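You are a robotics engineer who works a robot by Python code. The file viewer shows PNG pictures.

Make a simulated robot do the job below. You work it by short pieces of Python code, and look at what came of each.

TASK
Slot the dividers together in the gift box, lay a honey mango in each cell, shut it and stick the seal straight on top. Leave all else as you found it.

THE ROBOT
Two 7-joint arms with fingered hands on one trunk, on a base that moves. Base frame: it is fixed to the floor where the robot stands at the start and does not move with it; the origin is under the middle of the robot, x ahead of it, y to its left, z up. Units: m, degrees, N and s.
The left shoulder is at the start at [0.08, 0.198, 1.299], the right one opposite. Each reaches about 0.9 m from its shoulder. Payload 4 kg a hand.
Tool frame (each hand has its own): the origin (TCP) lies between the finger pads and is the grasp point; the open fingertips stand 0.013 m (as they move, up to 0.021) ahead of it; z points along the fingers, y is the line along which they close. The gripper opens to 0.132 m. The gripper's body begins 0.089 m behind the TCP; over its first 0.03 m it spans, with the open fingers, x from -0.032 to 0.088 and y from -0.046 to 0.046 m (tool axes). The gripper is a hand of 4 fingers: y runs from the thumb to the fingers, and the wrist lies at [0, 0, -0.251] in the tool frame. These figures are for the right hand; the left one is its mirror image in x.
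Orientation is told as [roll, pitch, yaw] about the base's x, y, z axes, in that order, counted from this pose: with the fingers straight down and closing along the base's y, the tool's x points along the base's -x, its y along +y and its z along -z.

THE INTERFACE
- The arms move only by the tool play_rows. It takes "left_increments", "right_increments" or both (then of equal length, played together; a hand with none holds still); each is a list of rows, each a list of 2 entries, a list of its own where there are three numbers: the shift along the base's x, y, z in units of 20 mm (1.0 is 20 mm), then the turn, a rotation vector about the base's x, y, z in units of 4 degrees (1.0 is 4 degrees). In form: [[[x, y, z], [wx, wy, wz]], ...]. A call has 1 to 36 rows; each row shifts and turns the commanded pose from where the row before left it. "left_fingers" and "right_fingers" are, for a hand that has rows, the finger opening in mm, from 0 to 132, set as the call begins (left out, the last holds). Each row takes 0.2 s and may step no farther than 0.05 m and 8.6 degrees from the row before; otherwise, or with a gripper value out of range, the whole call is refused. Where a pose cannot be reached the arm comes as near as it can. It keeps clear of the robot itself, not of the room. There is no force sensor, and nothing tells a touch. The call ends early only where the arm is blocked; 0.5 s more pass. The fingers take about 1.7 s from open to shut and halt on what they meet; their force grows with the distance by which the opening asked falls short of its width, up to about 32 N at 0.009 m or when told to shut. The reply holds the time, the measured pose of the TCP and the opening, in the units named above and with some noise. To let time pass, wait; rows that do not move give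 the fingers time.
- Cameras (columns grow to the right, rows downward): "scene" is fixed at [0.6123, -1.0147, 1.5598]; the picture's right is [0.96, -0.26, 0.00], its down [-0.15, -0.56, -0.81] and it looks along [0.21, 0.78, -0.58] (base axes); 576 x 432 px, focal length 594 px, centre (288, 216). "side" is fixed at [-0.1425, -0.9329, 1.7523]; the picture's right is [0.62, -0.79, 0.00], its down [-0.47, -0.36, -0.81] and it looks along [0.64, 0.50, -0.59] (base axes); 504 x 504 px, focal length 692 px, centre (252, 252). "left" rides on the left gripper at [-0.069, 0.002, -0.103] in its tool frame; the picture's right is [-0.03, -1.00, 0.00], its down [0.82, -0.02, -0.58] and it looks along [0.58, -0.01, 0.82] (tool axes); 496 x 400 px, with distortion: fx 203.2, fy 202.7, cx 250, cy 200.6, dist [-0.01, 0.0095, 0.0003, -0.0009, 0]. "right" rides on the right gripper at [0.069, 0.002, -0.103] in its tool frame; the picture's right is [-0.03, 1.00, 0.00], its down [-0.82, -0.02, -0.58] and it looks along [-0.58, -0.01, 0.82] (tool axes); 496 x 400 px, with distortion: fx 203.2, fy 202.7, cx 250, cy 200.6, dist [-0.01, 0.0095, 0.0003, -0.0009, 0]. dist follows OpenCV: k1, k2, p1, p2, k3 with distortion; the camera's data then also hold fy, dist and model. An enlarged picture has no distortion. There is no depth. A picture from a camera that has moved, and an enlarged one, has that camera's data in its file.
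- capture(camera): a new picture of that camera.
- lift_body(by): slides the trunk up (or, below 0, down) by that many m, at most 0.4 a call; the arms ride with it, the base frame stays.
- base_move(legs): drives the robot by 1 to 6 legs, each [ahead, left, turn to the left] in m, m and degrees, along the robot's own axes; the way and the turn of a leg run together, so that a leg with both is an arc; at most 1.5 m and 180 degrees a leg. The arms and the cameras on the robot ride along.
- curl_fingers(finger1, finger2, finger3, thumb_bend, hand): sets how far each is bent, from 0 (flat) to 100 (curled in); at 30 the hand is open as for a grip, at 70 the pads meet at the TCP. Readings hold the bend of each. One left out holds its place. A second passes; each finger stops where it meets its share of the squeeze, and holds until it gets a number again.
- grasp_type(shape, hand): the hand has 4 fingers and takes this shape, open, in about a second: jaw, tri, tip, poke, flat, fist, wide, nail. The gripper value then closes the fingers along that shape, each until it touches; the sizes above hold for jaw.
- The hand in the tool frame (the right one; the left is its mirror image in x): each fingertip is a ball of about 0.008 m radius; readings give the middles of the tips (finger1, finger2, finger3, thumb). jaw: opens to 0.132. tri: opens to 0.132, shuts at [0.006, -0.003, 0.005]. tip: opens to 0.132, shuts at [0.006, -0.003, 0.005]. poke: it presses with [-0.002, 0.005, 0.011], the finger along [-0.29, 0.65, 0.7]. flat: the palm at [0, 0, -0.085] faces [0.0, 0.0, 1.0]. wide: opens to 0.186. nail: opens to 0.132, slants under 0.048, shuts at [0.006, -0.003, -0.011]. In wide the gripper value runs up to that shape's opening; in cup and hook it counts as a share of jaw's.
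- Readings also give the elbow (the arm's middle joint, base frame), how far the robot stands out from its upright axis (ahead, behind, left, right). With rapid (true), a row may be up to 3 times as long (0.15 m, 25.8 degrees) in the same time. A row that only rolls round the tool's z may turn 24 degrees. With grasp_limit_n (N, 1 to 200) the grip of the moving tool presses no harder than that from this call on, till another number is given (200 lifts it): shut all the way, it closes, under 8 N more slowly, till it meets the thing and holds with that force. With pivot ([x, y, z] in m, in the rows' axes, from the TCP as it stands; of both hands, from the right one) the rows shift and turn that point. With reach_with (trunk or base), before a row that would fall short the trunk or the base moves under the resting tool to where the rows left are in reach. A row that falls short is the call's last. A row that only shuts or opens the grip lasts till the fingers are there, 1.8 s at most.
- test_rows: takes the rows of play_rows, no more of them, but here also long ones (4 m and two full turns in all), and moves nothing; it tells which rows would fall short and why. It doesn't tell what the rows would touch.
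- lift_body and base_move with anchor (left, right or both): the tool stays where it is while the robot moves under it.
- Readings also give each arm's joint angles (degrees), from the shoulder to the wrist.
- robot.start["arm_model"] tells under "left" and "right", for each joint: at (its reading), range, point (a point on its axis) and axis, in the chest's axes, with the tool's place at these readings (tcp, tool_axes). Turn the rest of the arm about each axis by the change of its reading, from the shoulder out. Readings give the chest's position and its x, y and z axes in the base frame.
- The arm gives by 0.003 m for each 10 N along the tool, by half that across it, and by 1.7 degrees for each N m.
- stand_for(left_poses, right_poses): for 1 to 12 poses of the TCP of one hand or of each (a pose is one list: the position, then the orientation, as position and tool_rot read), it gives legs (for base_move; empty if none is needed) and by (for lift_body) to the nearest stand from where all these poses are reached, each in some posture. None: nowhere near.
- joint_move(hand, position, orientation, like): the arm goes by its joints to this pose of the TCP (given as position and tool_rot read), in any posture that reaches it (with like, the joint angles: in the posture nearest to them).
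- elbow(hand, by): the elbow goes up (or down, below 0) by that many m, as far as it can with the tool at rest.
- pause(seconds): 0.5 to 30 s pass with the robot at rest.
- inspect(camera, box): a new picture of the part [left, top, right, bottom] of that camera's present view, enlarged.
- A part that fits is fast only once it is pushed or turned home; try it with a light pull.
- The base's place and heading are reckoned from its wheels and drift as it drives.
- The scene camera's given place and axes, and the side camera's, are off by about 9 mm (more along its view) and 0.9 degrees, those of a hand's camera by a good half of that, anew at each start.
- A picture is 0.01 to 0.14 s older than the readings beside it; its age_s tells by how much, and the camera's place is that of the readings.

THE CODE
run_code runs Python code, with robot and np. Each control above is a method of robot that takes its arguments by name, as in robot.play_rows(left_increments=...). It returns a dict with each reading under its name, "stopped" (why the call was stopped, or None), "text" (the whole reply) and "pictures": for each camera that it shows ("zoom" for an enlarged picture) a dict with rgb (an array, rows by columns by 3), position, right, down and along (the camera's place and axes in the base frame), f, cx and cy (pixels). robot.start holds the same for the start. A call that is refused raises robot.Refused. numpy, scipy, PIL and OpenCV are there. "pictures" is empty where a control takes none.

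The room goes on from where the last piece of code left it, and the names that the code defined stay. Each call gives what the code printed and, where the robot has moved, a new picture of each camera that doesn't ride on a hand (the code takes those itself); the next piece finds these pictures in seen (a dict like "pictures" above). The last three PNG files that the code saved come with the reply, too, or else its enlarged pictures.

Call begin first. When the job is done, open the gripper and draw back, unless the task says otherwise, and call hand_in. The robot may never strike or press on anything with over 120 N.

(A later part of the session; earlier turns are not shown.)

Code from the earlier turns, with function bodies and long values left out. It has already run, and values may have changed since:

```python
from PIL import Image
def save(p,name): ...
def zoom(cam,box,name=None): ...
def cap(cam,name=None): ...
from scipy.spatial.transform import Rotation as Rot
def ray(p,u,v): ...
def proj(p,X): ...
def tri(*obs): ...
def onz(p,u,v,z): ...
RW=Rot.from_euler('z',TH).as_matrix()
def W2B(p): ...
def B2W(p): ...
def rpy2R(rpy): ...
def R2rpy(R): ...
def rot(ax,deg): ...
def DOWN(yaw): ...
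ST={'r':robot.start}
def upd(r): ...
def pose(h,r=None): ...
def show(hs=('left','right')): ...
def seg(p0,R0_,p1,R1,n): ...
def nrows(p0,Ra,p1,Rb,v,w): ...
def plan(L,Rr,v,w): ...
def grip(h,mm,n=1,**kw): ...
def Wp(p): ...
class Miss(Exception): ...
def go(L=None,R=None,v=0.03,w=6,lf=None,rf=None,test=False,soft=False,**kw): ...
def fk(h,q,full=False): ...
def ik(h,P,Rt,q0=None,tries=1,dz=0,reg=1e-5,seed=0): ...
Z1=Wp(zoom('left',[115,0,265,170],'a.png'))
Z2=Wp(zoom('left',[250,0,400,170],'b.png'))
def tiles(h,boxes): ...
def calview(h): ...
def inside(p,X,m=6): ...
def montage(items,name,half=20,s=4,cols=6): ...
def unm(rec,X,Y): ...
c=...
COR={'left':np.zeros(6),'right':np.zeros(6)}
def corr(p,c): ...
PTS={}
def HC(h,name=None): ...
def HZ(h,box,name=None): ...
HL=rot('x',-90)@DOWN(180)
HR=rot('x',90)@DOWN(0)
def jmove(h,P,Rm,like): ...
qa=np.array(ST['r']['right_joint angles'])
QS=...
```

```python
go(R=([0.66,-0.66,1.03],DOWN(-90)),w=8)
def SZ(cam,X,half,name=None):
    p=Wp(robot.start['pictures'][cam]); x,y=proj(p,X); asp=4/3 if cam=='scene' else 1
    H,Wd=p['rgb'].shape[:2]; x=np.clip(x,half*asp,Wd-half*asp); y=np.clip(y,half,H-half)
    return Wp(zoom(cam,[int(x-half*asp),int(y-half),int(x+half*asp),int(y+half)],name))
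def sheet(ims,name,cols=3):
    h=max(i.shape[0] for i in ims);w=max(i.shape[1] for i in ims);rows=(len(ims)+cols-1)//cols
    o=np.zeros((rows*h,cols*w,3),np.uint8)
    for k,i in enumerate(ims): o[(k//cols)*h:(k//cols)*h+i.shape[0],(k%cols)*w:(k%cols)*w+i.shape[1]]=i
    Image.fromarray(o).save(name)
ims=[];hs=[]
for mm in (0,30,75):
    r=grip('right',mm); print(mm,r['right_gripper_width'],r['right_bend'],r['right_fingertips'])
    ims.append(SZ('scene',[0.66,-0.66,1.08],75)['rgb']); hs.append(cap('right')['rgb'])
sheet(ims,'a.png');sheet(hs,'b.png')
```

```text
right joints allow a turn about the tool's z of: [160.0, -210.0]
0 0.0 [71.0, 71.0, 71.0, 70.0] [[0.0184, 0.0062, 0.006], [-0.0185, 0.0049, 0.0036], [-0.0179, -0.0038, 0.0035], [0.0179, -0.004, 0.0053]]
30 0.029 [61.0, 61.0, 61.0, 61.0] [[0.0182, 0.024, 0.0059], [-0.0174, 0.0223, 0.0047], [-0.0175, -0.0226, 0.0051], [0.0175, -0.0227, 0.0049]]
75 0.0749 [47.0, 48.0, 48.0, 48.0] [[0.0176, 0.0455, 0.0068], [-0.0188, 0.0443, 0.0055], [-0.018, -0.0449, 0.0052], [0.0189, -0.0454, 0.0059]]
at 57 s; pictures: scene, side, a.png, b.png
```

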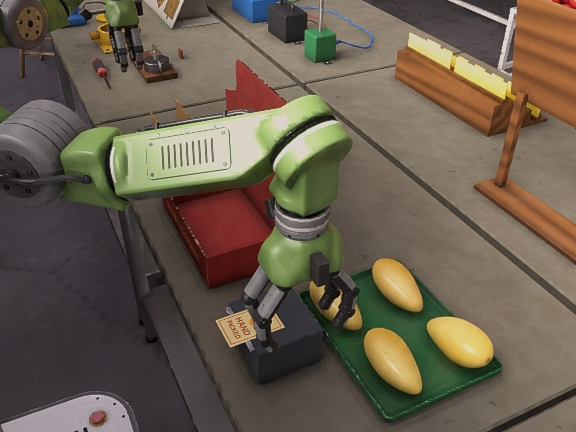

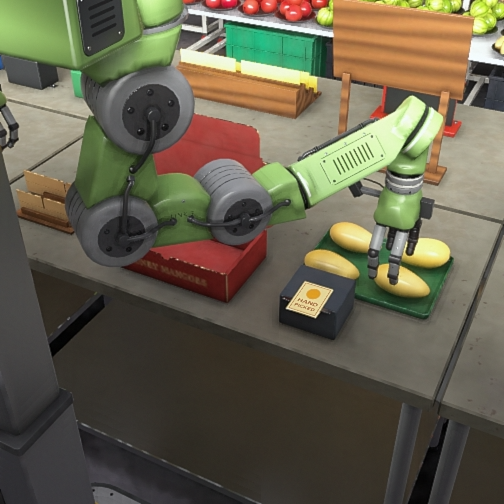

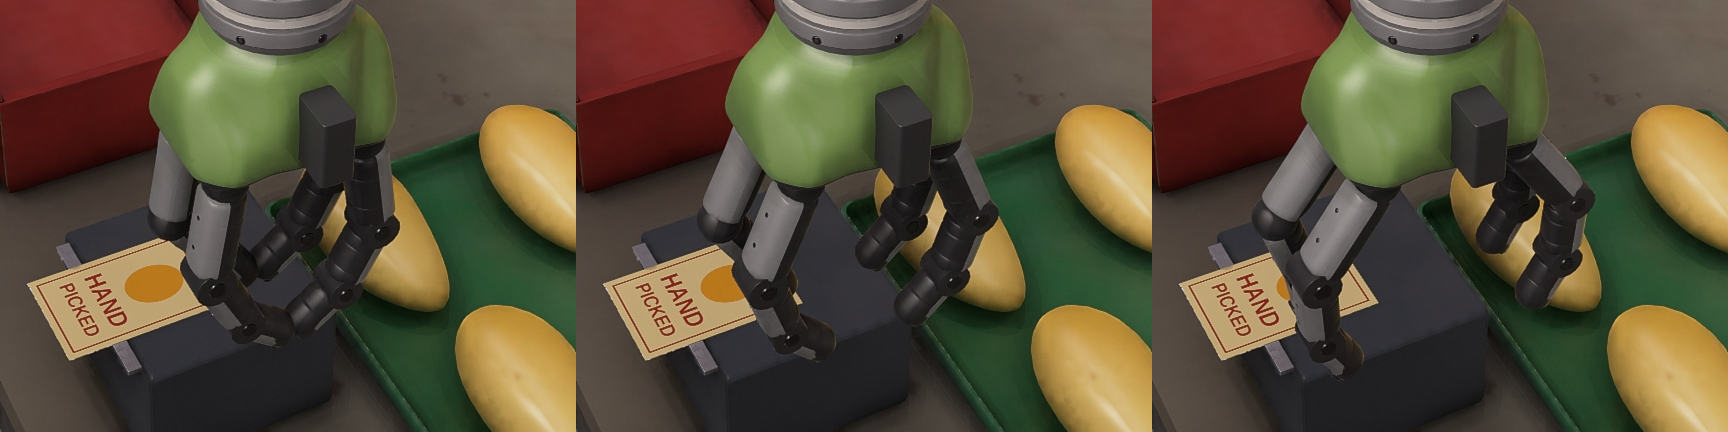

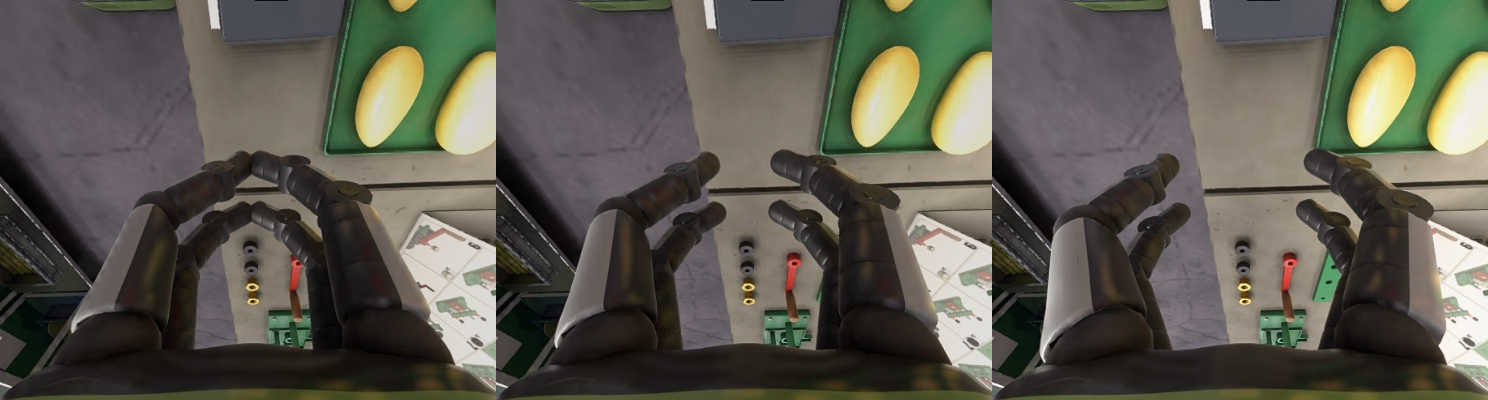

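```python
def go2(L=None,R=None,tol=0.0008,**kw):
    r=go(L=L,R=R,**kw)
    for i in range(2):
        Lx=L[-1] if isinstance(L,list) else L; Rx=R[-1] if isinstance(R,list) else R
        e=[np.linalg.norm(pose(h)[0]-np.array(x[0])) for h,x in(('left',Lx),('right',Rx)) if x is not None]
        if max(e)<tol: break
        r=go(L=Lx,R=Rx,soft=kw.get('soft',False))
    return r
_print=print
import builtins
def go(L=None,R=None,v=0.03,w=6,lf=None,rf=None,test=False,soft=False,**kw):
    rows,cur=plan(L,R,v,w)
    N=len(next(iter(rows.values())))
    if test:
        if N>36: rows,cur=plan(L,R,0.1,20)
        r=robot.test_rows(**{h+'_increments':x for h,x in rows.items()}); print('\n'.join(l for l in r['text'].split('\n') if 'fingertips' not in l)); return r
    for i in range(0,N,36):
        a={h+'_increments':x[i:i+36] for h,x in rows.items()}
        if lf is not None: a['left_fingers']=lf
        if rf is not None: a['right_fingers']=rf
        r=upd(robot.play_rows(**a,**kw))
        extra=[l for l in r['text'].split('\n') if not l.startswith(('t:','left_','right_','trunk travel','robot x','stands out','chest ')) and 'joints allow' not in l]
        if extra: print('\n'.join(extra))
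        if r.get('stopped') or any('short' in l for l in extra): break
    bad=False
    for h in rows:
        p,Rm=pose(h); e=np.linalg.norm(p-cur[h][0]); ea=np.degrees(Rot.from_matrix(Rm@cur[h][1].T).magnitude())
        if e>0.003 or ea>1.5: print('OFF',h,p-cur[h][0],round(ea,1))
        if e>0.008 or ea>4: bad=True
    if (bad or r.get('stopped')) and not soft: show(); raise Miss('move missed')
    return r
go(R=([0.66,-0.60,1.04],DOWN(0)),w=8,rf=30)
go(L=[([0.6984,0.2,0.98],DOWN(225)),([0.6984,0.1992,0.93],DOWN(270.8))],w=8,lf=30)
go2(L=([0.6984,0.1992,0.91],DOWN(270.8)),v=0.01); show()
p=HZ('left',[130,60,370,260],'a.png'); print(proj(p,PTS['sS']),proj(p,PTS['sR']),proj(p,PTS['sL']))
go(L=[([0.66,0.2,1.02],DOWN(270)),([0.66,0.1,1.05],DOWN(180)),([0.66,-0.17,1.10],HL)],R=[(None,None),([0.66,-0.52,1.05],DOWN(0)),([0.66,-0.27,1.10],HR)],test=True,v=0.04,w=8)
```

```text
left W [0.698  0.1988 0.9088] rpyW [  0.2   0.2 -89.3] w 0.0298 j [29.0, -12.8, 72.8, 29.7, 34.8, -108.6, 6.4] elb [0.429  0.0503 1.1988]
right W [ 0.6604 -0.6012  1.0415] rpyW [ 0.1 -0.1 -0.1] w 0.0299 j [30.2, -23.9, 83.2, 53.7, 60.6, -148.3, -59.5] elb [ 0.4016 -0.4532  1.2081]
t 65.0 base [0.2727, -0.1624, 10.4] chest [ 0.2417 -0.2086  1.4154]
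[241.6854 230.9878] [246.5576 -76.7026] [239.5348 383.1055]
every row is in reach
at 65 s; pictures: scene, side, a.png
```

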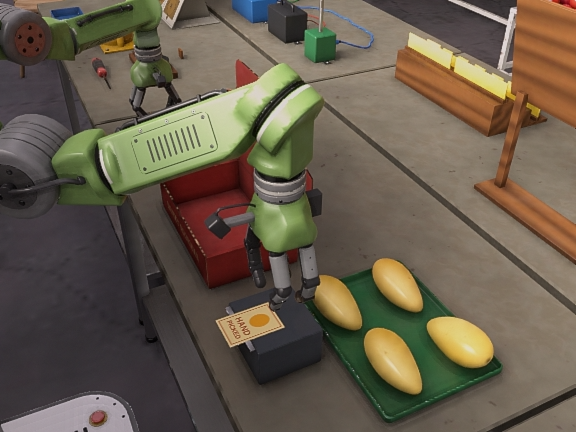

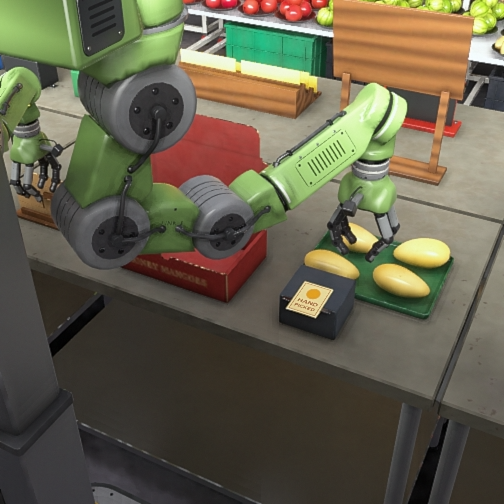

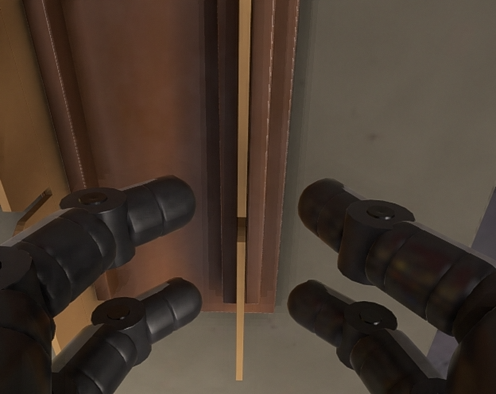

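```python
go2(L=([0.6984,0.1992,0.880],DOWN(270.8)),v=0.008)
r=grip('left',0,grasp_limit_n=15); print(r['left_gripper_width'],r['left_bend'],r['left_fingertips'])
p=HZ('left',[130,60,370,260],'a.png')
go(L=([0.6984,0.1992,0.93],DOWN(270.8)),v=0.008); r=ST['r']; print(r['left_gripper_width'],r['left_bend'],r['left_fingertips'])
p=HC('left','b.png'); SZ('side',[0.72,0.2,0.9],45,'c.png')
```

```text
0.0002 [71.0, 71.0, 71.0, 71.0] [[-0.0182, 0.0066, 0.0054], [0.018, 0.0066, 0.0052], [0.018, -0.0071, 0.0042], [-0.0184, -0.0055, 0.0055]]
0.0002 [71.0, 71.0, 71.0, 71.0] [[-0.0182, 0.0066, 0.0054], [0.018, 0.0066, 0.0052], [0.018, -0.0071, 0.0042], [-0.0184, -0.0055, 0.0055]]
at 71 s; pictures: scene, side, a.png, b.png, c.png
```

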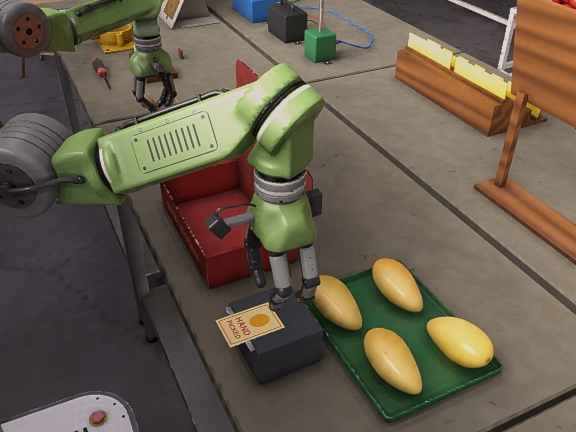

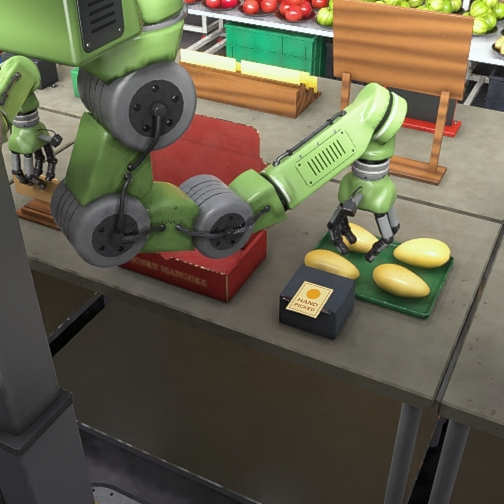

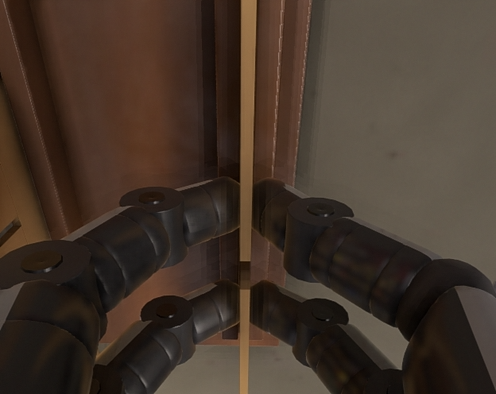

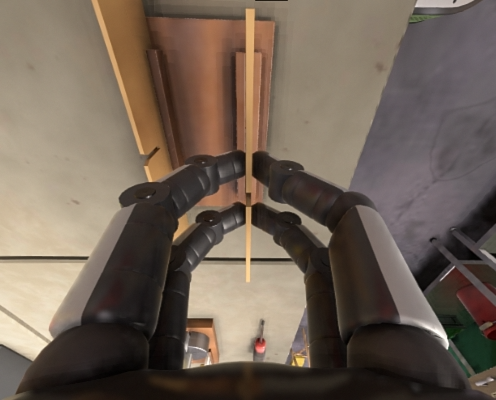

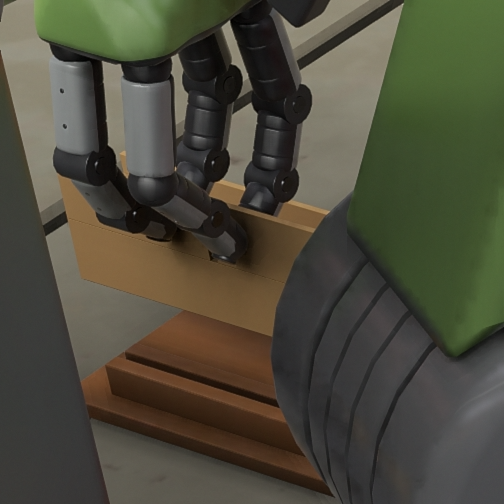

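```python
go(L=([0.69,0.2,1.0],DOWN(270)),v=0.02)
go(L=[([0.66,0.2,1.02],DOWN(250)),([0.66,0.1,1.05],DOWN(180)),([0.66,-0.17,1.10],HL)],R=[(None,None),([0.66,-0.52,1.05],DOWN(0)),([0.66,-0.28,1.10],HR)],v=0.03,w=6)
go2(L=([0.66,-0.17,1.10],HL),R=([0.66,-0.27,1.10],HR));show()
pl=HC('left','a.png');pr=HC('right','b.png');SZ('scene',[0.66,-0.21,1.1],70,'c.png')
```

```text
OFF right [-0.0024 -0.0009 -0.0016] 0.2
left W [ 0.6611 -0.171   1.1006] rpyW [  90.     0.  -179.7] w 0.0002 j [15.2, -32.2, 77.0, 37.7, 136.8, -132.6, -49.0] elb [0.3727 0.0011 1.1763]
right W [ 0.6597 -0.2699  1.1017] rpyW [90.1  0.1  0.1] w 0.0299 j [19.0, -31.9, 82.5, 29.4, 140.1, -139.3, -47.3] elb [ 0.38   -0.4256  1.1902]
t 81.2 base [0.2727, -0.1624, 10.4] chest [ 0.2415 -0.2099  1.4112]
at 81 s; pictures: scene, side, a.png, b.png, c.png
```

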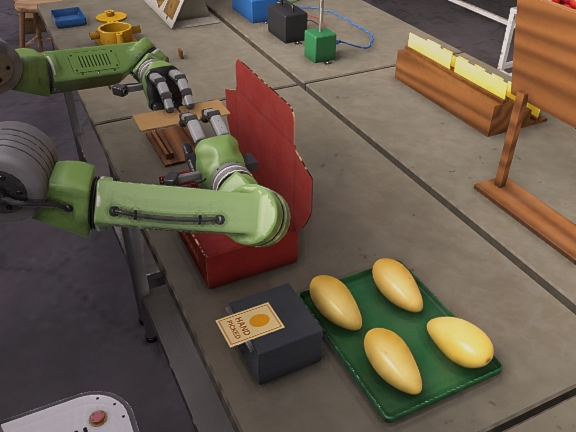

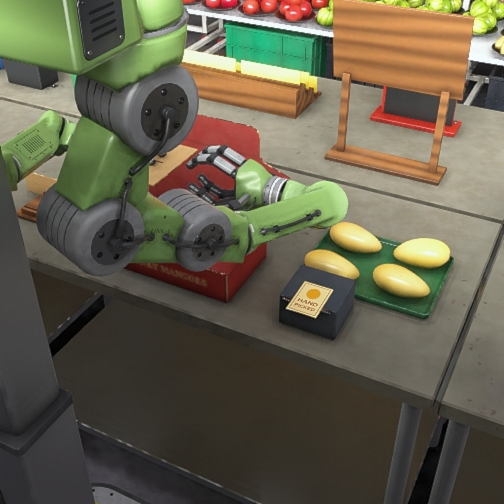

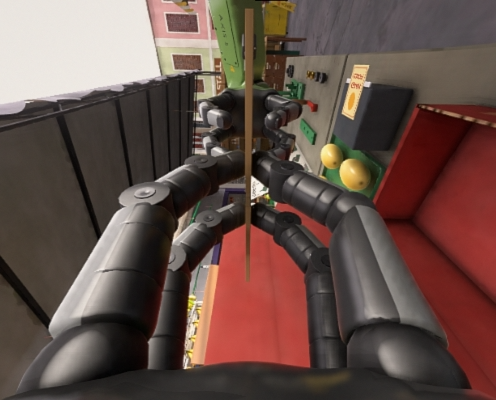

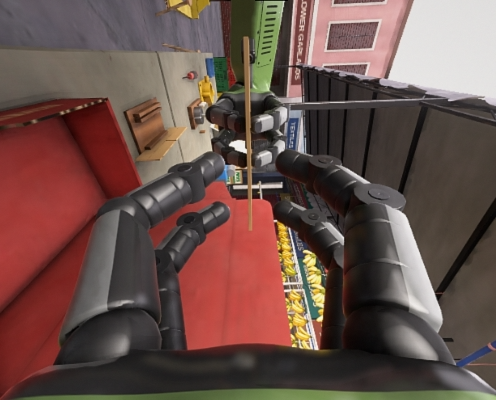

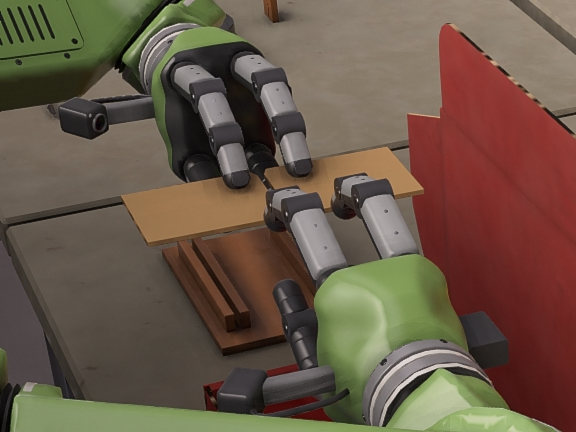

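```python
pL,RL=pose('left')
go2(R=([pL[0],pL[1]-0.042,pL[2]],HR),v=0.01); show()
r=grip('right',0,grasp_limit_n=15); print(r['right_gripper_width'],r['right_bend'],r['right_fingertips'])
SZ('scene',[0.66,-0.19,1.1],45,'a.png'); HC('right','b.png')
```

```text
left W [ 0.6605 -0.1692  1.1007] rpyW [  89.7    0.1 -179.7] w 0.0002 j [15.0, -31.9, 76.8, 36.8, 136.0, -132.3, -50.3] elb [0.3711 0.005  1.1832]
right W [ 0.6613 -0.2113  1.0982] rpyW [90.  -0.4 -0.3] w 0.0299 j [9.6, -34.8, 80.5, 34.1, 130.9, -122.8, -58.2] elb [ 0.3715 -0.4145  1.1882]
t 84.1 base [0.2727, -0.1624, 10.4] chest [ 0.2409 -0.2093  1.4183]
0.0 [70.0, 70.0, 70.0, 70.0] [[0.0177, 0.0074, 0.0063], [-0.018, 0.0069, 0.0047], [-0.0176, -0.0067, 0.0045], [0.0176, -0.007, 0.0053]]
at 86 s; pictures: scene, side, a.png, b.png
```

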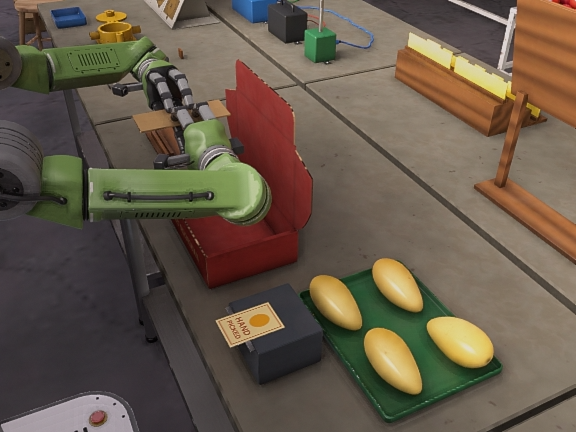

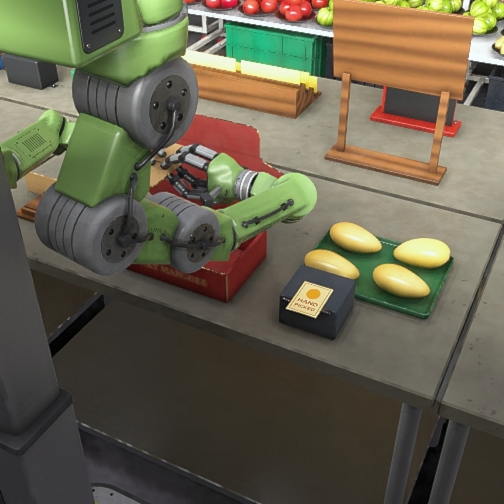

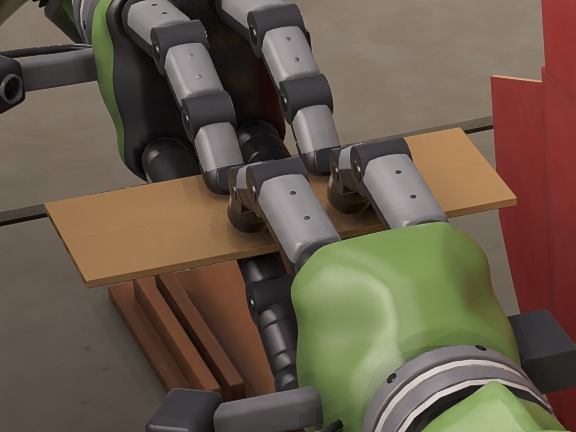

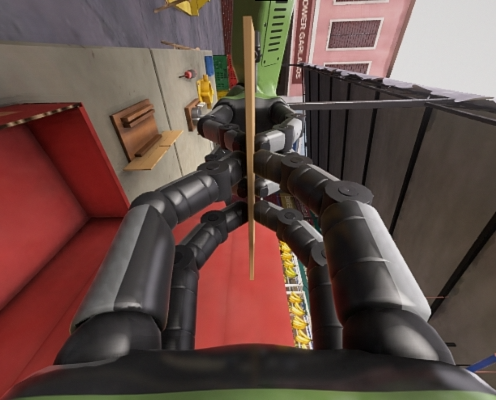

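```python
grip('left',30)
go(L=([0.66,-0.09,1.10],HL),v=0.015); r=ST['r']; print(r['right_gripper_width'],r['right_bend'],r['right_fingertips']); show()
SZ('scene',[0.66,-0.19,1.1],45,'a.png'); HC('right','b.png'); HC('left','c.png')
```

```text
0.0 [70.0, 71.0, 71.0, 71.0] [[0.0175, 0.0066, 0.0051], [-0.0172, 0.006, 0.0052], [-0.0176, -0.0067, 0.0045], [0.0181, -0.0054, 0.0043]]
left W [ 0.6596 -0.0901  1.1003] rpyW [ 90.1  -0.2 180. ] w 0.0302 j [26.7, -23.9, 77.5, 25.4, 153.4, -158.1, -33.4] elb [0.3963 0.0286 1.1951]
right W [ 0.6615 -0.2115  1.0969] rpyW [90.  -0.4 -0.2] w 0.0 j [9.7, -34.8, 80.5, 34.1, 131.0, -123.0, -58.0] elb [ 0.3685 -0.4141  1.1905]
t 88.9 base [0.2727, -0.1624, 10.4] chest [ 0.2414 -0.2091  1.4183]
at 89 s; pictures: scene, side, a.png, b.png, c.png
```

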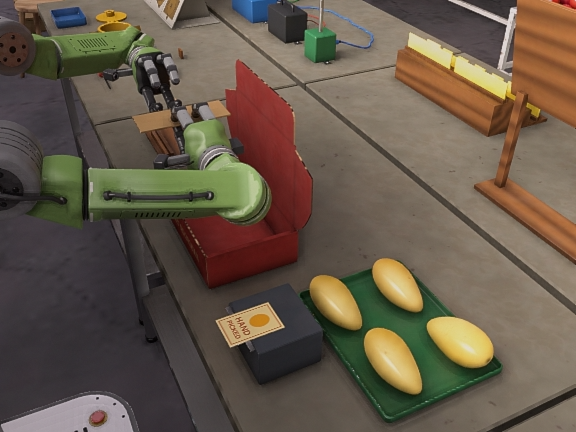

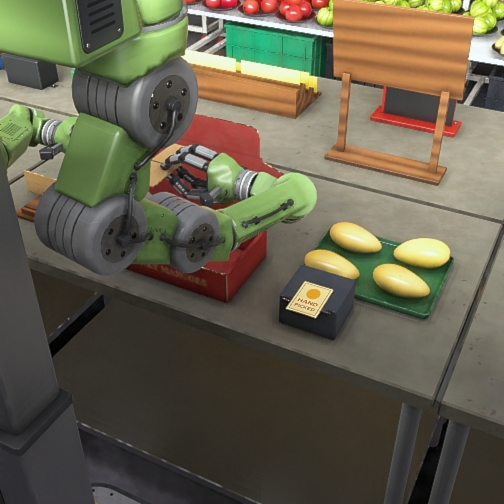

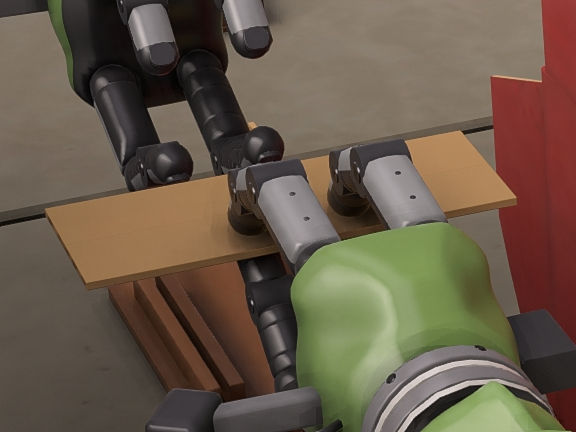

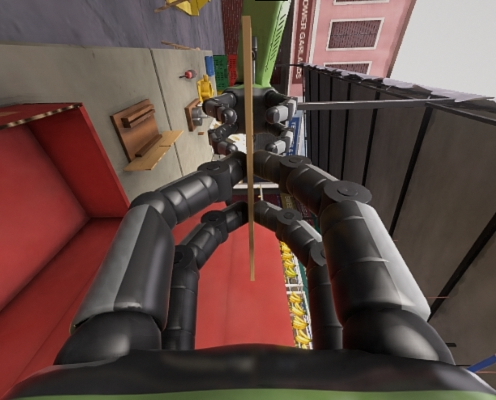

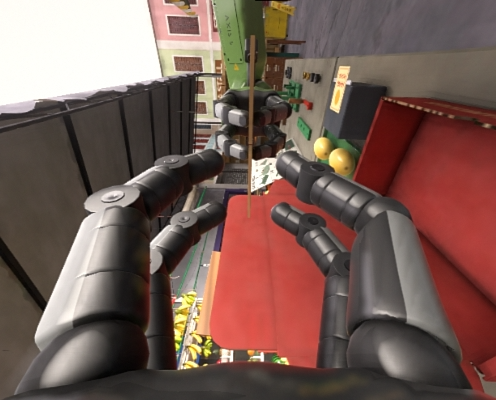

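```python
go(R=[([0.66,-0.27,1.10],HR),([0.66,-0.30,1.05],DOWN(0))],v=0.02,w=5)
go(L=([0.66,-0.13,1.03],rot('x',-70)@DOWN(180)),lf=132); upd(robot.pause(seconds=0.5)); show()
pl=HC('left','a.png'); PRh=pose('right')
c=proj(pl,PRh[0]+[0,0,-0.02]);print(c)
Zd=HZ('left',[int(c[0]-90),int(c[1]-72),int(c[0]+90),int(c[1]+72)],'b.png')
Zd2=HZ('right',[130,0,370,300],'c.png')
```

```text
STOPPED: stopped in row 13 (right hand): the arm was blocked (arm near the robot's body); the commanded pose is now the measured one
stopped in row 13 (right hand): the arm was blocked (arm near the robot's body); the commanded pose is now the measured one
OFF right [0.0002 0.015  0.0294] 50.5
left W [ 0.6597 -0.0906  1.1006] rpyW [ 90.1  -0.1 180. ] w 0.0301 j [26.7, -25.4, 81.6, 23.3, 153.9, -158.2, -32.5] elb [0.3949 0.0287 1.1944]
right W [ 0.6602 -0.285   1.0794] rpyW [50.5  0.2 -0.2] w 0.0 j [12.3, -40.6, 90.3, 55.0, 106.1, -139.1, -32.5] elb [ 0.3635 -0.4155  1.1976]
t 91.7 base [0.2727, -0.1624, 10.4] chest [ 0.2408 -0.2095  1.4048]
Traceback (most recent call last):
  File "code30", line 2, in <module>
    go(R=[([0.66,-0.27,1.10],HR),([0.66,-0.30,1.05],DOWN(0))],v=0.02,w=5)
    ~~^^^^^^^^^^^^^^^^^^^^^^^^^^^^^^^^^^^^^^^^^^^^^^^^^^^^^^^^^^^^^^^^^^^
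  File "code25", line 31, in go
    if (bad or r.get('stopped')) and not soft: show(); raise Miss('move missed')
                                                       ^^^^^^^^^^^^^^^^^^^^^^^^^
Miss: move missed
at 92 s; pictures: scene, side
```

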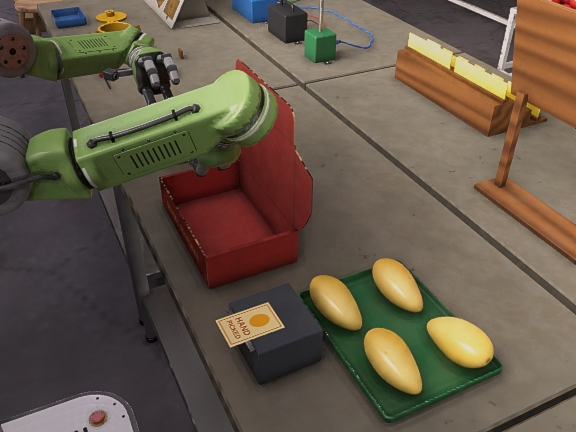

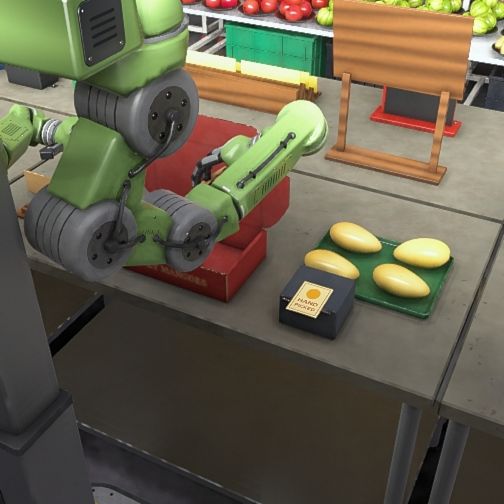

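```python
r=upd(robot.elbow(hand='right',by=-0.04)); show(['right'])
go(R=[([0.69,-0.285,1.06],rot('x',45)@DOWN(0)),([0.69,-0.30,1.03],DOWN(0))],v=0.02,w=5); show(['right'])
go(L=([0.69,-0.13,1.02],rot('x',-70)@DOWN(180)),lf=132); upd(robot.pause(seconds=0.5)); show()
pl=HC('left','a.png'); PRh=pose('right')
c=proj(pl,PRh[0]+[0,0,-0.02]);print(c)
Zd=HZ('left',[int(c[0]-90),int(c[1]-72),int(c[0]+90),int(c[1]+72)],'b.png')
Zd2=HZ('right',[130,0,370,300],'c.png')
```

```text
right W [ 0.6603 -0.2849  1.0797] rpyW [50.5  0.2 -0.2] w 0.0 j [12.3, -39.9, 89.7, 57.0, 108.5, -141.5, -28.9] elb [ 0.3617 -0.4161  1.186 ]
t 92.5 base [0.2727, -0.1624, 10.4] chest [ 0.2397 -0.2077  1.3969]
right W [ 0.6902 -0.299   1.0292] rpyW [0.2 0.1 0. ] w 0.0 j [-15.9, -26.5, 86.5, 53.2, 61.2, -149.0, -12.9] elb [ 0.405  -0.3787  1.1946]
t 95.2 base [0.2727, -0.1624, 10.4] chest [ 0.2413 -0.2086  1.3991]
left W [ 0.6911 -0.1304  1.0189] rpyW [ 70.   -0.1 180. ] w 0.1321 j [17.4, -23.3, 74.4, 34.4, 116.5, -132.6, -51.9] elb [0.4015 0.0149 1.1711]
right W [ 0.6902 -0.2992  1.0291] rpyW [0.3 0.1 0. ] w 0.0 j [-15.9, -26.5, 86.4, 53.3, 61.2, -148.9, -13.0] elb [ 0.4048 -0.3786  1.1974]
t 97.1 base [0.2727, -0.1624, 10.4] chest [ 0.2414 -0.2088  1.3995]
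[210.5423 122.7409]
at 97 s; pictures: scene, side, a.png, b.png, c.png
```

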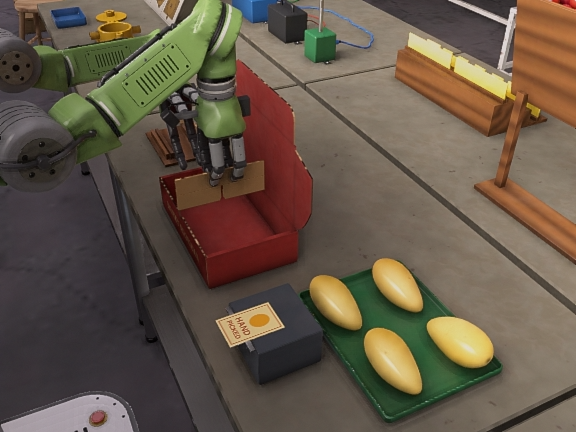

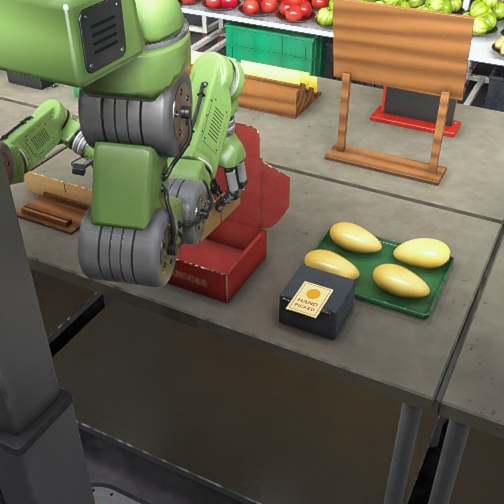

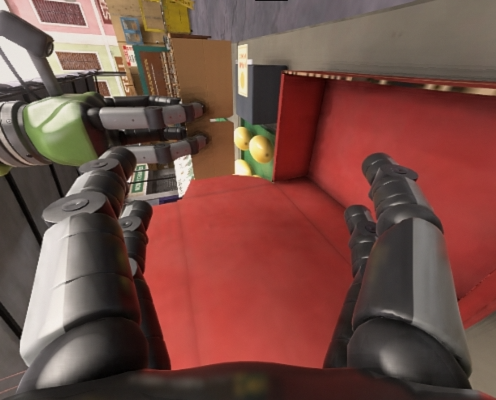

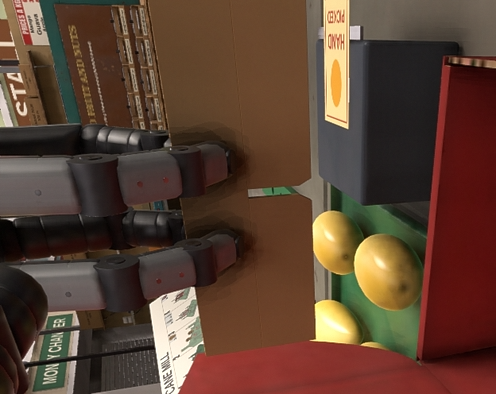

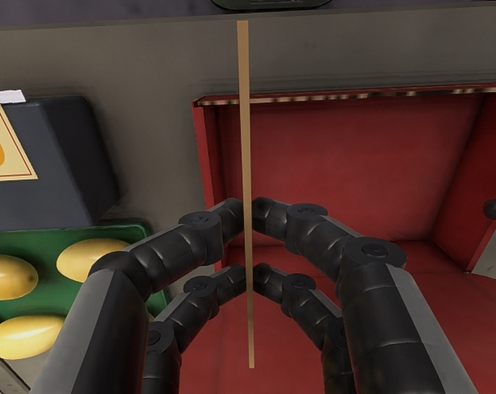

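```python
def onplane(p,u,v,P,n):
    o,d=ray(p,u,v); return o+d*((np.array(P)-o)@n)/(d@n)
def toT(ps,X): return ps[1].T@(np.array(X)-ps[0])
def frT(ps,x): return ps[0]+ps[1]@np.array(x,float)
Pf=frT(PRh,[0,0.0015,0]); n=PRh[1][:,1]
for nm,px in [('slot end',(248,193)),('slot mouth',(311,190)),('bottom back',(315,340)),('top back',(205,355)),('bottom front?',(306,0)),('top front?',(150,0))]:
    print(nm,toT(PRh,onplane(Zd,*px,Pf,n)))
for x in [(0.0785,0,-0.009),(-0.0785,0,-0.009),(0.0785,0,0.051),(-0.0785,0,0.051)]: print(x,proj(Zd,frT(PRh,x)),proj(Zd2,frT(PRh,x)),proj(pl,frT(PRh,x)))
Pt=frT(PRh,[0,0,-0.009])
for px in [(242.5,21),(251.5,367)]: print(toT(PRh,onplane(Zd2,*px,Pt,PRh[1][:,2])))
Zd3=HZ('left',[150,25,270,200],'a.png')
Zb1=HZ('left',[260,50,380,200],'b.png'); Zb2=HZ('right',[170,30,410,240],'c.png')
```

```text
slot end [0.0033 0.0015 0.0195]
slot mouth [0.0029 0.0015 0.0491]
bottom back [-0.0763  0.0015  0.0496]
top back [-0.0759  0.0015 -0.01  ]
bottom front? [0.0746 0.0015 0.0488]
top front? [ 0.0727  0.0015 -0.0104]
(0.0785, 0, -0.009) [150.7697 -19.563 ] [241.2313  48.138 ] [174.3653  42.6296]
(-0.0785, 0, -0.009) [207.3662 357.7081] [251.4233 368.7107] [195.1573 180.5976]
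(0.0785, 0, 0.051) [310.1639 -11.968 ] [243.228   58.5648] [232.8744  45.5446]
(-0.0785, 0, 0.051) [316.8364 341.9194] [250.2721 302.146 ] [235.3846 174.8029]
[ 0.0843  0.0006 -0.009 ]
[-0.0767  0.0001 -0.009 ]
at 97 s; pictures: a.png, b.png, c.png
```

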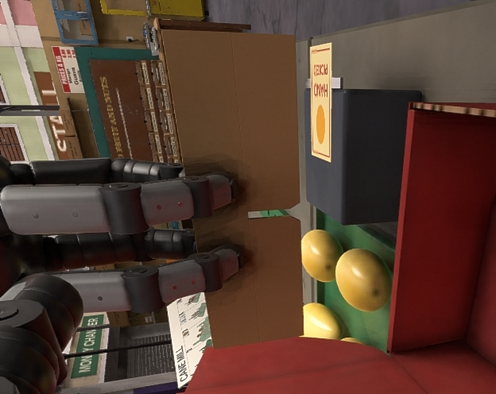

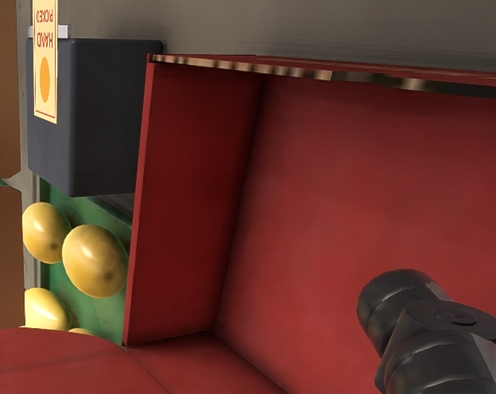

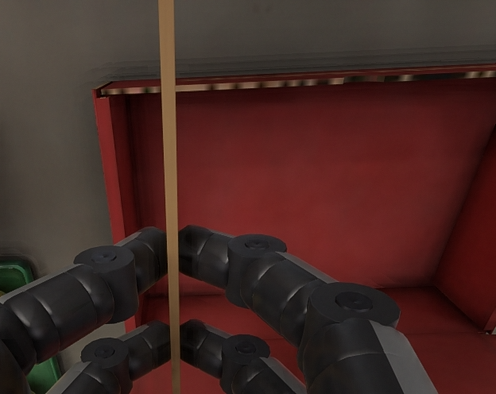

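```python
Z1c=corr(Z1,COR['left']);Z2c=corr(Z2,COR['left'])
FRo=tri((Zb1,148,55),(Zb2,92,90),(Z2c,289,375));BRo=tri((Zb1,123,345),(Z2c,397,34));print(FRo,BRo)
zt=FRo[0][2]
print('FL',onz(Z1c,179,362,zt),'BL',onz(Z1c,99,9,zt))
print('inner top FL',onz(Z1c,190,359,zt),'FR',onz(Z2c,279,370,zt),'BL',onz(Z1c,116,14,zt),'BR',onz(Z2c,379,39,zt))
fl=tri((Zb1,266,74),(Z2c,248,333));bl=tri((Zb1,214,332),(Z2c,314,62),(Zb2,141,297));print('floor FR',fl,'floor BR',bl)
zf=bl[0][2];print('floor FL',onz(Z1c,223,321,zf),'BL',onz(Z1c,176,44,zf),tri((Z1c,176,44),(Zb2,432,283)))
GL=rot('z',0.8)@rot('x',-20)@DOWN(270)
go(L=[([0.68,0.0,1.04],rot('x',-45)@DOWN(180)),([0.70,0.2,1.0],rot('x',-10)@DOWN(225)),([0.776,0.275,0.93],GL),([0.776,0.275,0.875],GL)],test=True,v=0.04,w=8)
```

```text
(array([ 0.6348, -0.339 ,  0.8944]), [0.0013, 0.0018, 0.0021]) (array([ 0.812 , -0.3327,  0.8958]), [0.0004, 0.0004])
FL [ 0.6302 -0.043   0.8944] BL [ 0.8074 -0.042   0.8944]
inner top FL [ 0.6327 -0.051   0.8944] FR [ 0.6384 -0.3286  0.8944] BL [ 0.806  -0.0495  0.8944] BR [ 0.8098 -0.3258  0.8944]
floor FR (array([ 0.6423, -0.3255,  0.8273]), [0.0016, 0.0016]) floor BR (array([ 0.8102, -0.3282,  0.8218]), [0.001, 0.0037, 0.0034])
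floor FL [ 0.6354 -0.053   0.8218] BL [ 0.8039 -0.0505  0.8218] (array([ 0.8046, -0.0514,  0.8218]), [0.001, 0.001])
left hand would fall short: row 20 (row 20: the arm is stretched; short by 0.01 m and 0.0 degrees; the last pose is in reach with the trunk moved by -0.05 m; with reach_with the robot looks for a place from which the rows are in reach)
at 97 s; pictures: scene, side
```

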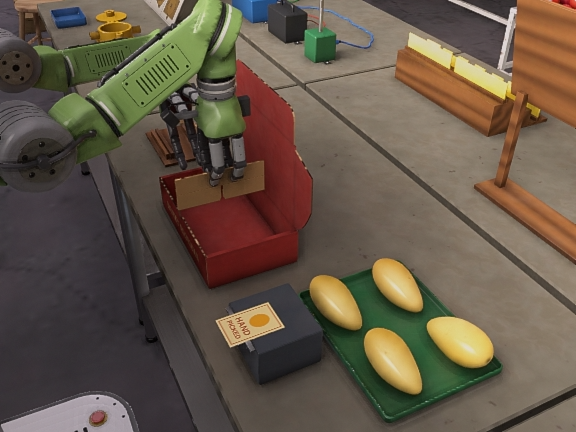

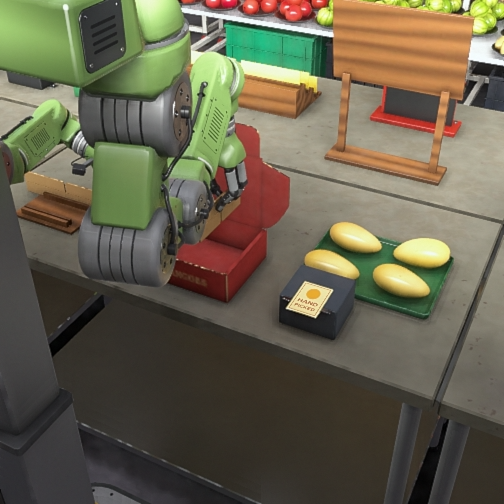

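```python
for t in (20,25,30):
    Rm=rot('z',0.8)@rot('x',-t)@DOWN(90)
    for dz in (0,-0.04,-0.07):
        q,e=ik('left',[0.776,0.276,0.878],Rm,q0=[40,20,20,30,50,-110,-160],dz=dz); print(t,dz,np.round(q),round(e,4))
    q,e=ik('left',[0.776,0.276,0.97],Rm,q0=[40,20,20,30,50,-110,-160],dz=-0.04); print(t,'up',np.round(q),round(e,4))
    q,e=ik('left',[0.721,-0.11,0.874],Rm,q0=[0,0,40,60,50,-110,-140],dz=0); print(t,'box',np.round(q),round(e,4))
```

```text
20 0 [  38.   50.  -12.   50.   55. -120. -172.] 0.0261
20 -0.04 [  39.   54.  -12.   47.   59. -125. -172.] 0.0077
20 -0.07 [  39.   47.   10.   32.   61. -127. -172.] 0.0
20 up [  39.   41.   33.   19.   66. -134. -166.] 0.0
20 box [  -2.  -10.   43.   63.   59. -116. -136.] 0.0
25 0 [  39.   51.  -12.   47.   59. -121. -172.] 0.0331
25 -0.04 [  40.   55.  -12.   44.   63. -126. -172.] 0.0151
25 -0.07 [  40.   60.  -12.   39.   65. -128. -172.] 0.003
25 up [  41.   48.   26.   16.   69. -134. -168.] 0.0
25 box [   1.  -10.   43.   62.   64. -116. -140.] 0.0
30 0 [  41.   52.  -12.   45.   63. -122. -172.] 0.0406
30 -0.04 [  41.   56.  -12.   41.   67. -127. -172.] 0.023
30 -0.07 [  42.   61.  -12.   36.   69. -129. -172.] 0.0115
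30 up [  42.   58.   13.   14.   71. -132. -171.] 0.0
30 box [   3.   -9.   41.   61.   68. -115. -143.] 0.0
at 97 s; pictures: none, as the robot has not moved
```

```python
GL=rot('z',0.8)@rot('x',-25)@DOWN(90)
go(L=[([0.68,0.0,1.03],rot('x',-45)@DOWN(180)),([0.72,0.10,1.0],rot('x',-25)@DOWN(135))],R=[([0.70,-0.30,1.0],DOWN(0))],v=0.03,w=7,lf=30)
r=upd(robot.base_move(legs=[[0,0.13,0]])); show()
go(L=([0.776,0.276,0.94],GL),w=7); upd(robot.pause(seconds=0.5)); show(['left'])
p1=HC('left','a.png'); print([ (k,proj(p1,PTS[k])) for k in('lL','lS','lR')])
```

```text
left W [0.7186 0.2346 0.9989] rpyW [ 18.4  17.4 137.6] w 0.0304 j [28.4, -5.4, 67.5, 40.4, 85.0, -149.3, -95.1] elb [0.4506 0.1965 1.1972]
right W [ 0.7009 -0.1655  1.0016] rpyW [-0.2 -0.1  0.1] w 0.0 j [-15.5, -22.2, 75.6, 56.3, 54.4, -140.9, -19.9] elb [ 0.4086 -0.2485  1.1882]
t 102.6 base [0.248, -0.0301, 10.3] chest [ 0.2409 -0.073   1.4111]
left W [0.7756 0.2751 0.9413] rpyW [-0.3 25.  90.7] w 0.0304 j [29.6, 20.8, 30.9, 43.4, 73.1, -134.9, -154.4] elb [0.5016 0.2259 1.1809]
t 105.1 base [0.2481, -0.0303, 10.3] chest [ 0.2414 -0.0752  1.4115]
[('lL', array([254.5568,  53.6339])), ('lS', array([249.7114, 191.2489])), ('lR', array([248.0028, 234.567 ]))]
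at 105 s; pictures: scene, side, a.png
```

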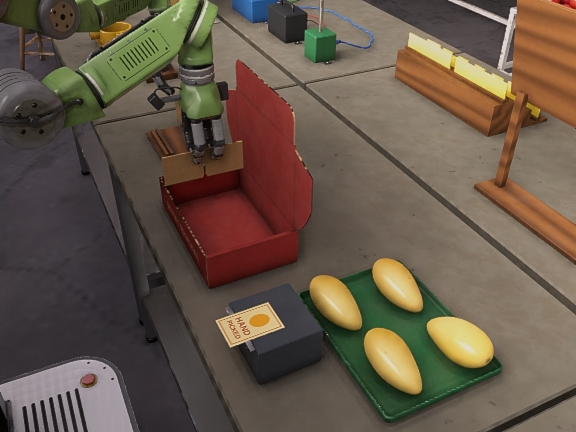

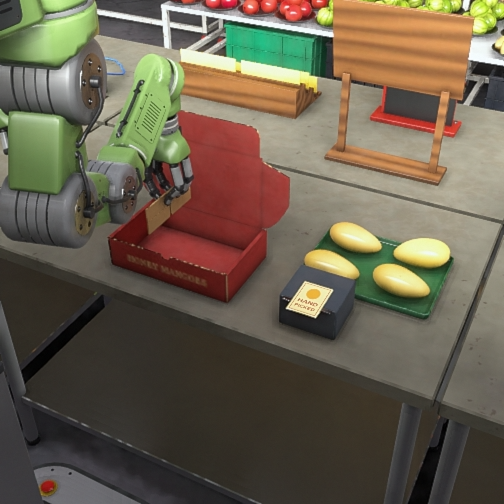

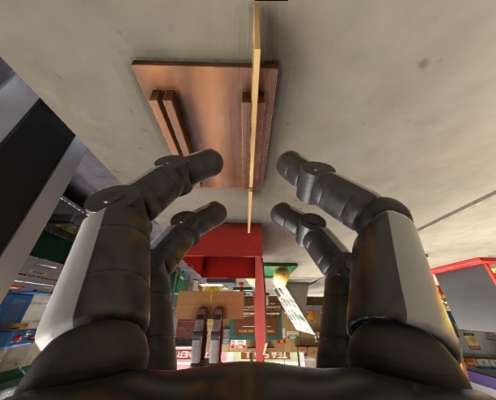

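```python
p2=HZ('left',[190,20,310,116],'a.png'); p3=HZ('left',[190,160,310,256],'b.png')
print(proj(p2,PTS['lL']),proj(p3,PTS['lS']),proj(p3,PTS['lR']))
p4=HZ('left',[170,270,270,350],'c.png')
```

```text
[266.3586 137.4965] [246.5213 128.3614] [239.5522 305.9678]
at 105 s; pictures: a.png, b.png, c.png
```

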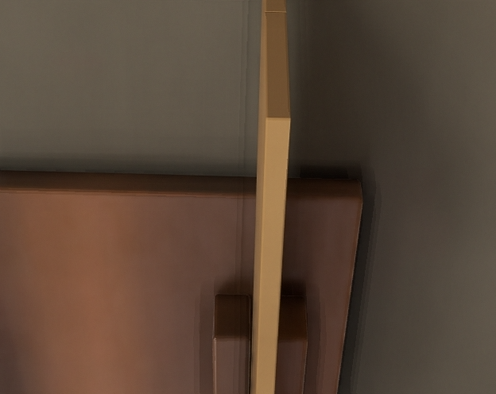

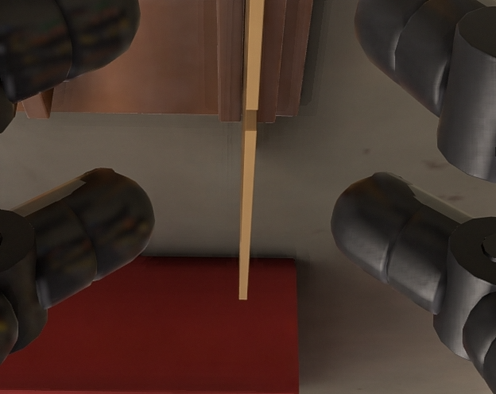

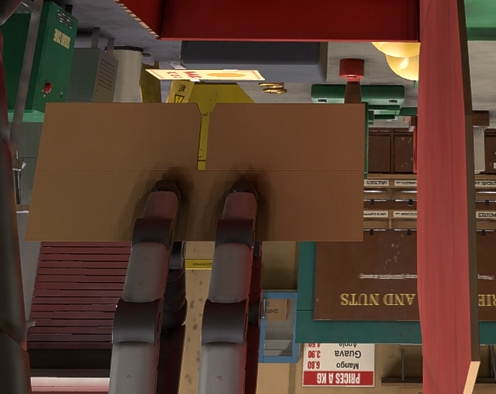

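```python
lL=onz(p2,278,118,0.889);lS=(onz(p3,252,110,0.889)+onz(p3,250.5,131,0.889))/2;lR=onz(p3,243,299,0.889);print(lL,lS,lR)
DRIFT=(lL+lS)/2-(PTS['lL']+PTS['lS'])/2;print('drift',DRIFT)
dv=(lL-lR)/np.linalg.norm(lL-lR); yaw=np.degrees(np.arctan2(-dv[0],dv[1]));print(yaw)
GL=rot('z',yaw)@rot('x',-25)@DOWN(90)
g=lL-dv*0.050; g[2]=0.878
go2(L=(g+[0,0,0.03],GL),v=0.01); go2(L=(g,GL),v=0.008); show(['left'])
r=grip('left',0,grasp_limit_n=20); print(r['left_gripper_width'],r['left_fingertips'])
PLg=pose('left'); LT={k:toT(PLg,x) for k,x in(('L',lL),('S',lS),('R',lR))}; print(LT)
pa=HZ('left',[130,0,370,300],'a.png')
go(L=(g+[0,0,0.045],GL),v=0.008); pb=HZ('left',[130,0,370,300],'b.png'); SZ('side',[0.76,0.2,0.9],50,'c.png')
```

```text
[0.7766 0.3303 0.889 ] [0.7783 0.2042 0.889 ] [0.78   0.0792 0.889 ]
drift [0.0012 0.003  0.0002]
0.7576227263406096
left W [0.7775 0.2814 0.8782] rpyW [-0.1 24.9 90.6] w 0.0304 j [30.1, 29.9, 16.1, 36.1, 60.3, -116.0, -171.6] elb [0.5148 0.2369 1.1859]
t 109.3 base [0.2481, -0.0303, 10.3] chest [ 0.2413 -0.0762  1.4208]
0.0004 [[-0.0175, 0.0081, 0.0045], [0.0184, 0.0079, 0.0051], [0.0178, -0.0066, 0.0048], [-0.0177, -0.0065, 0.0052]]
{'L': array([-0.0396,  0.0005, -0.0307]), 'S': array([0.0743, 0.0002, 0.0233]), 'R': array([ 0.1872, -0.0001,  0.0769])}
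at 113 s; pictures: scene, side, a.png, b.png, c.png
```

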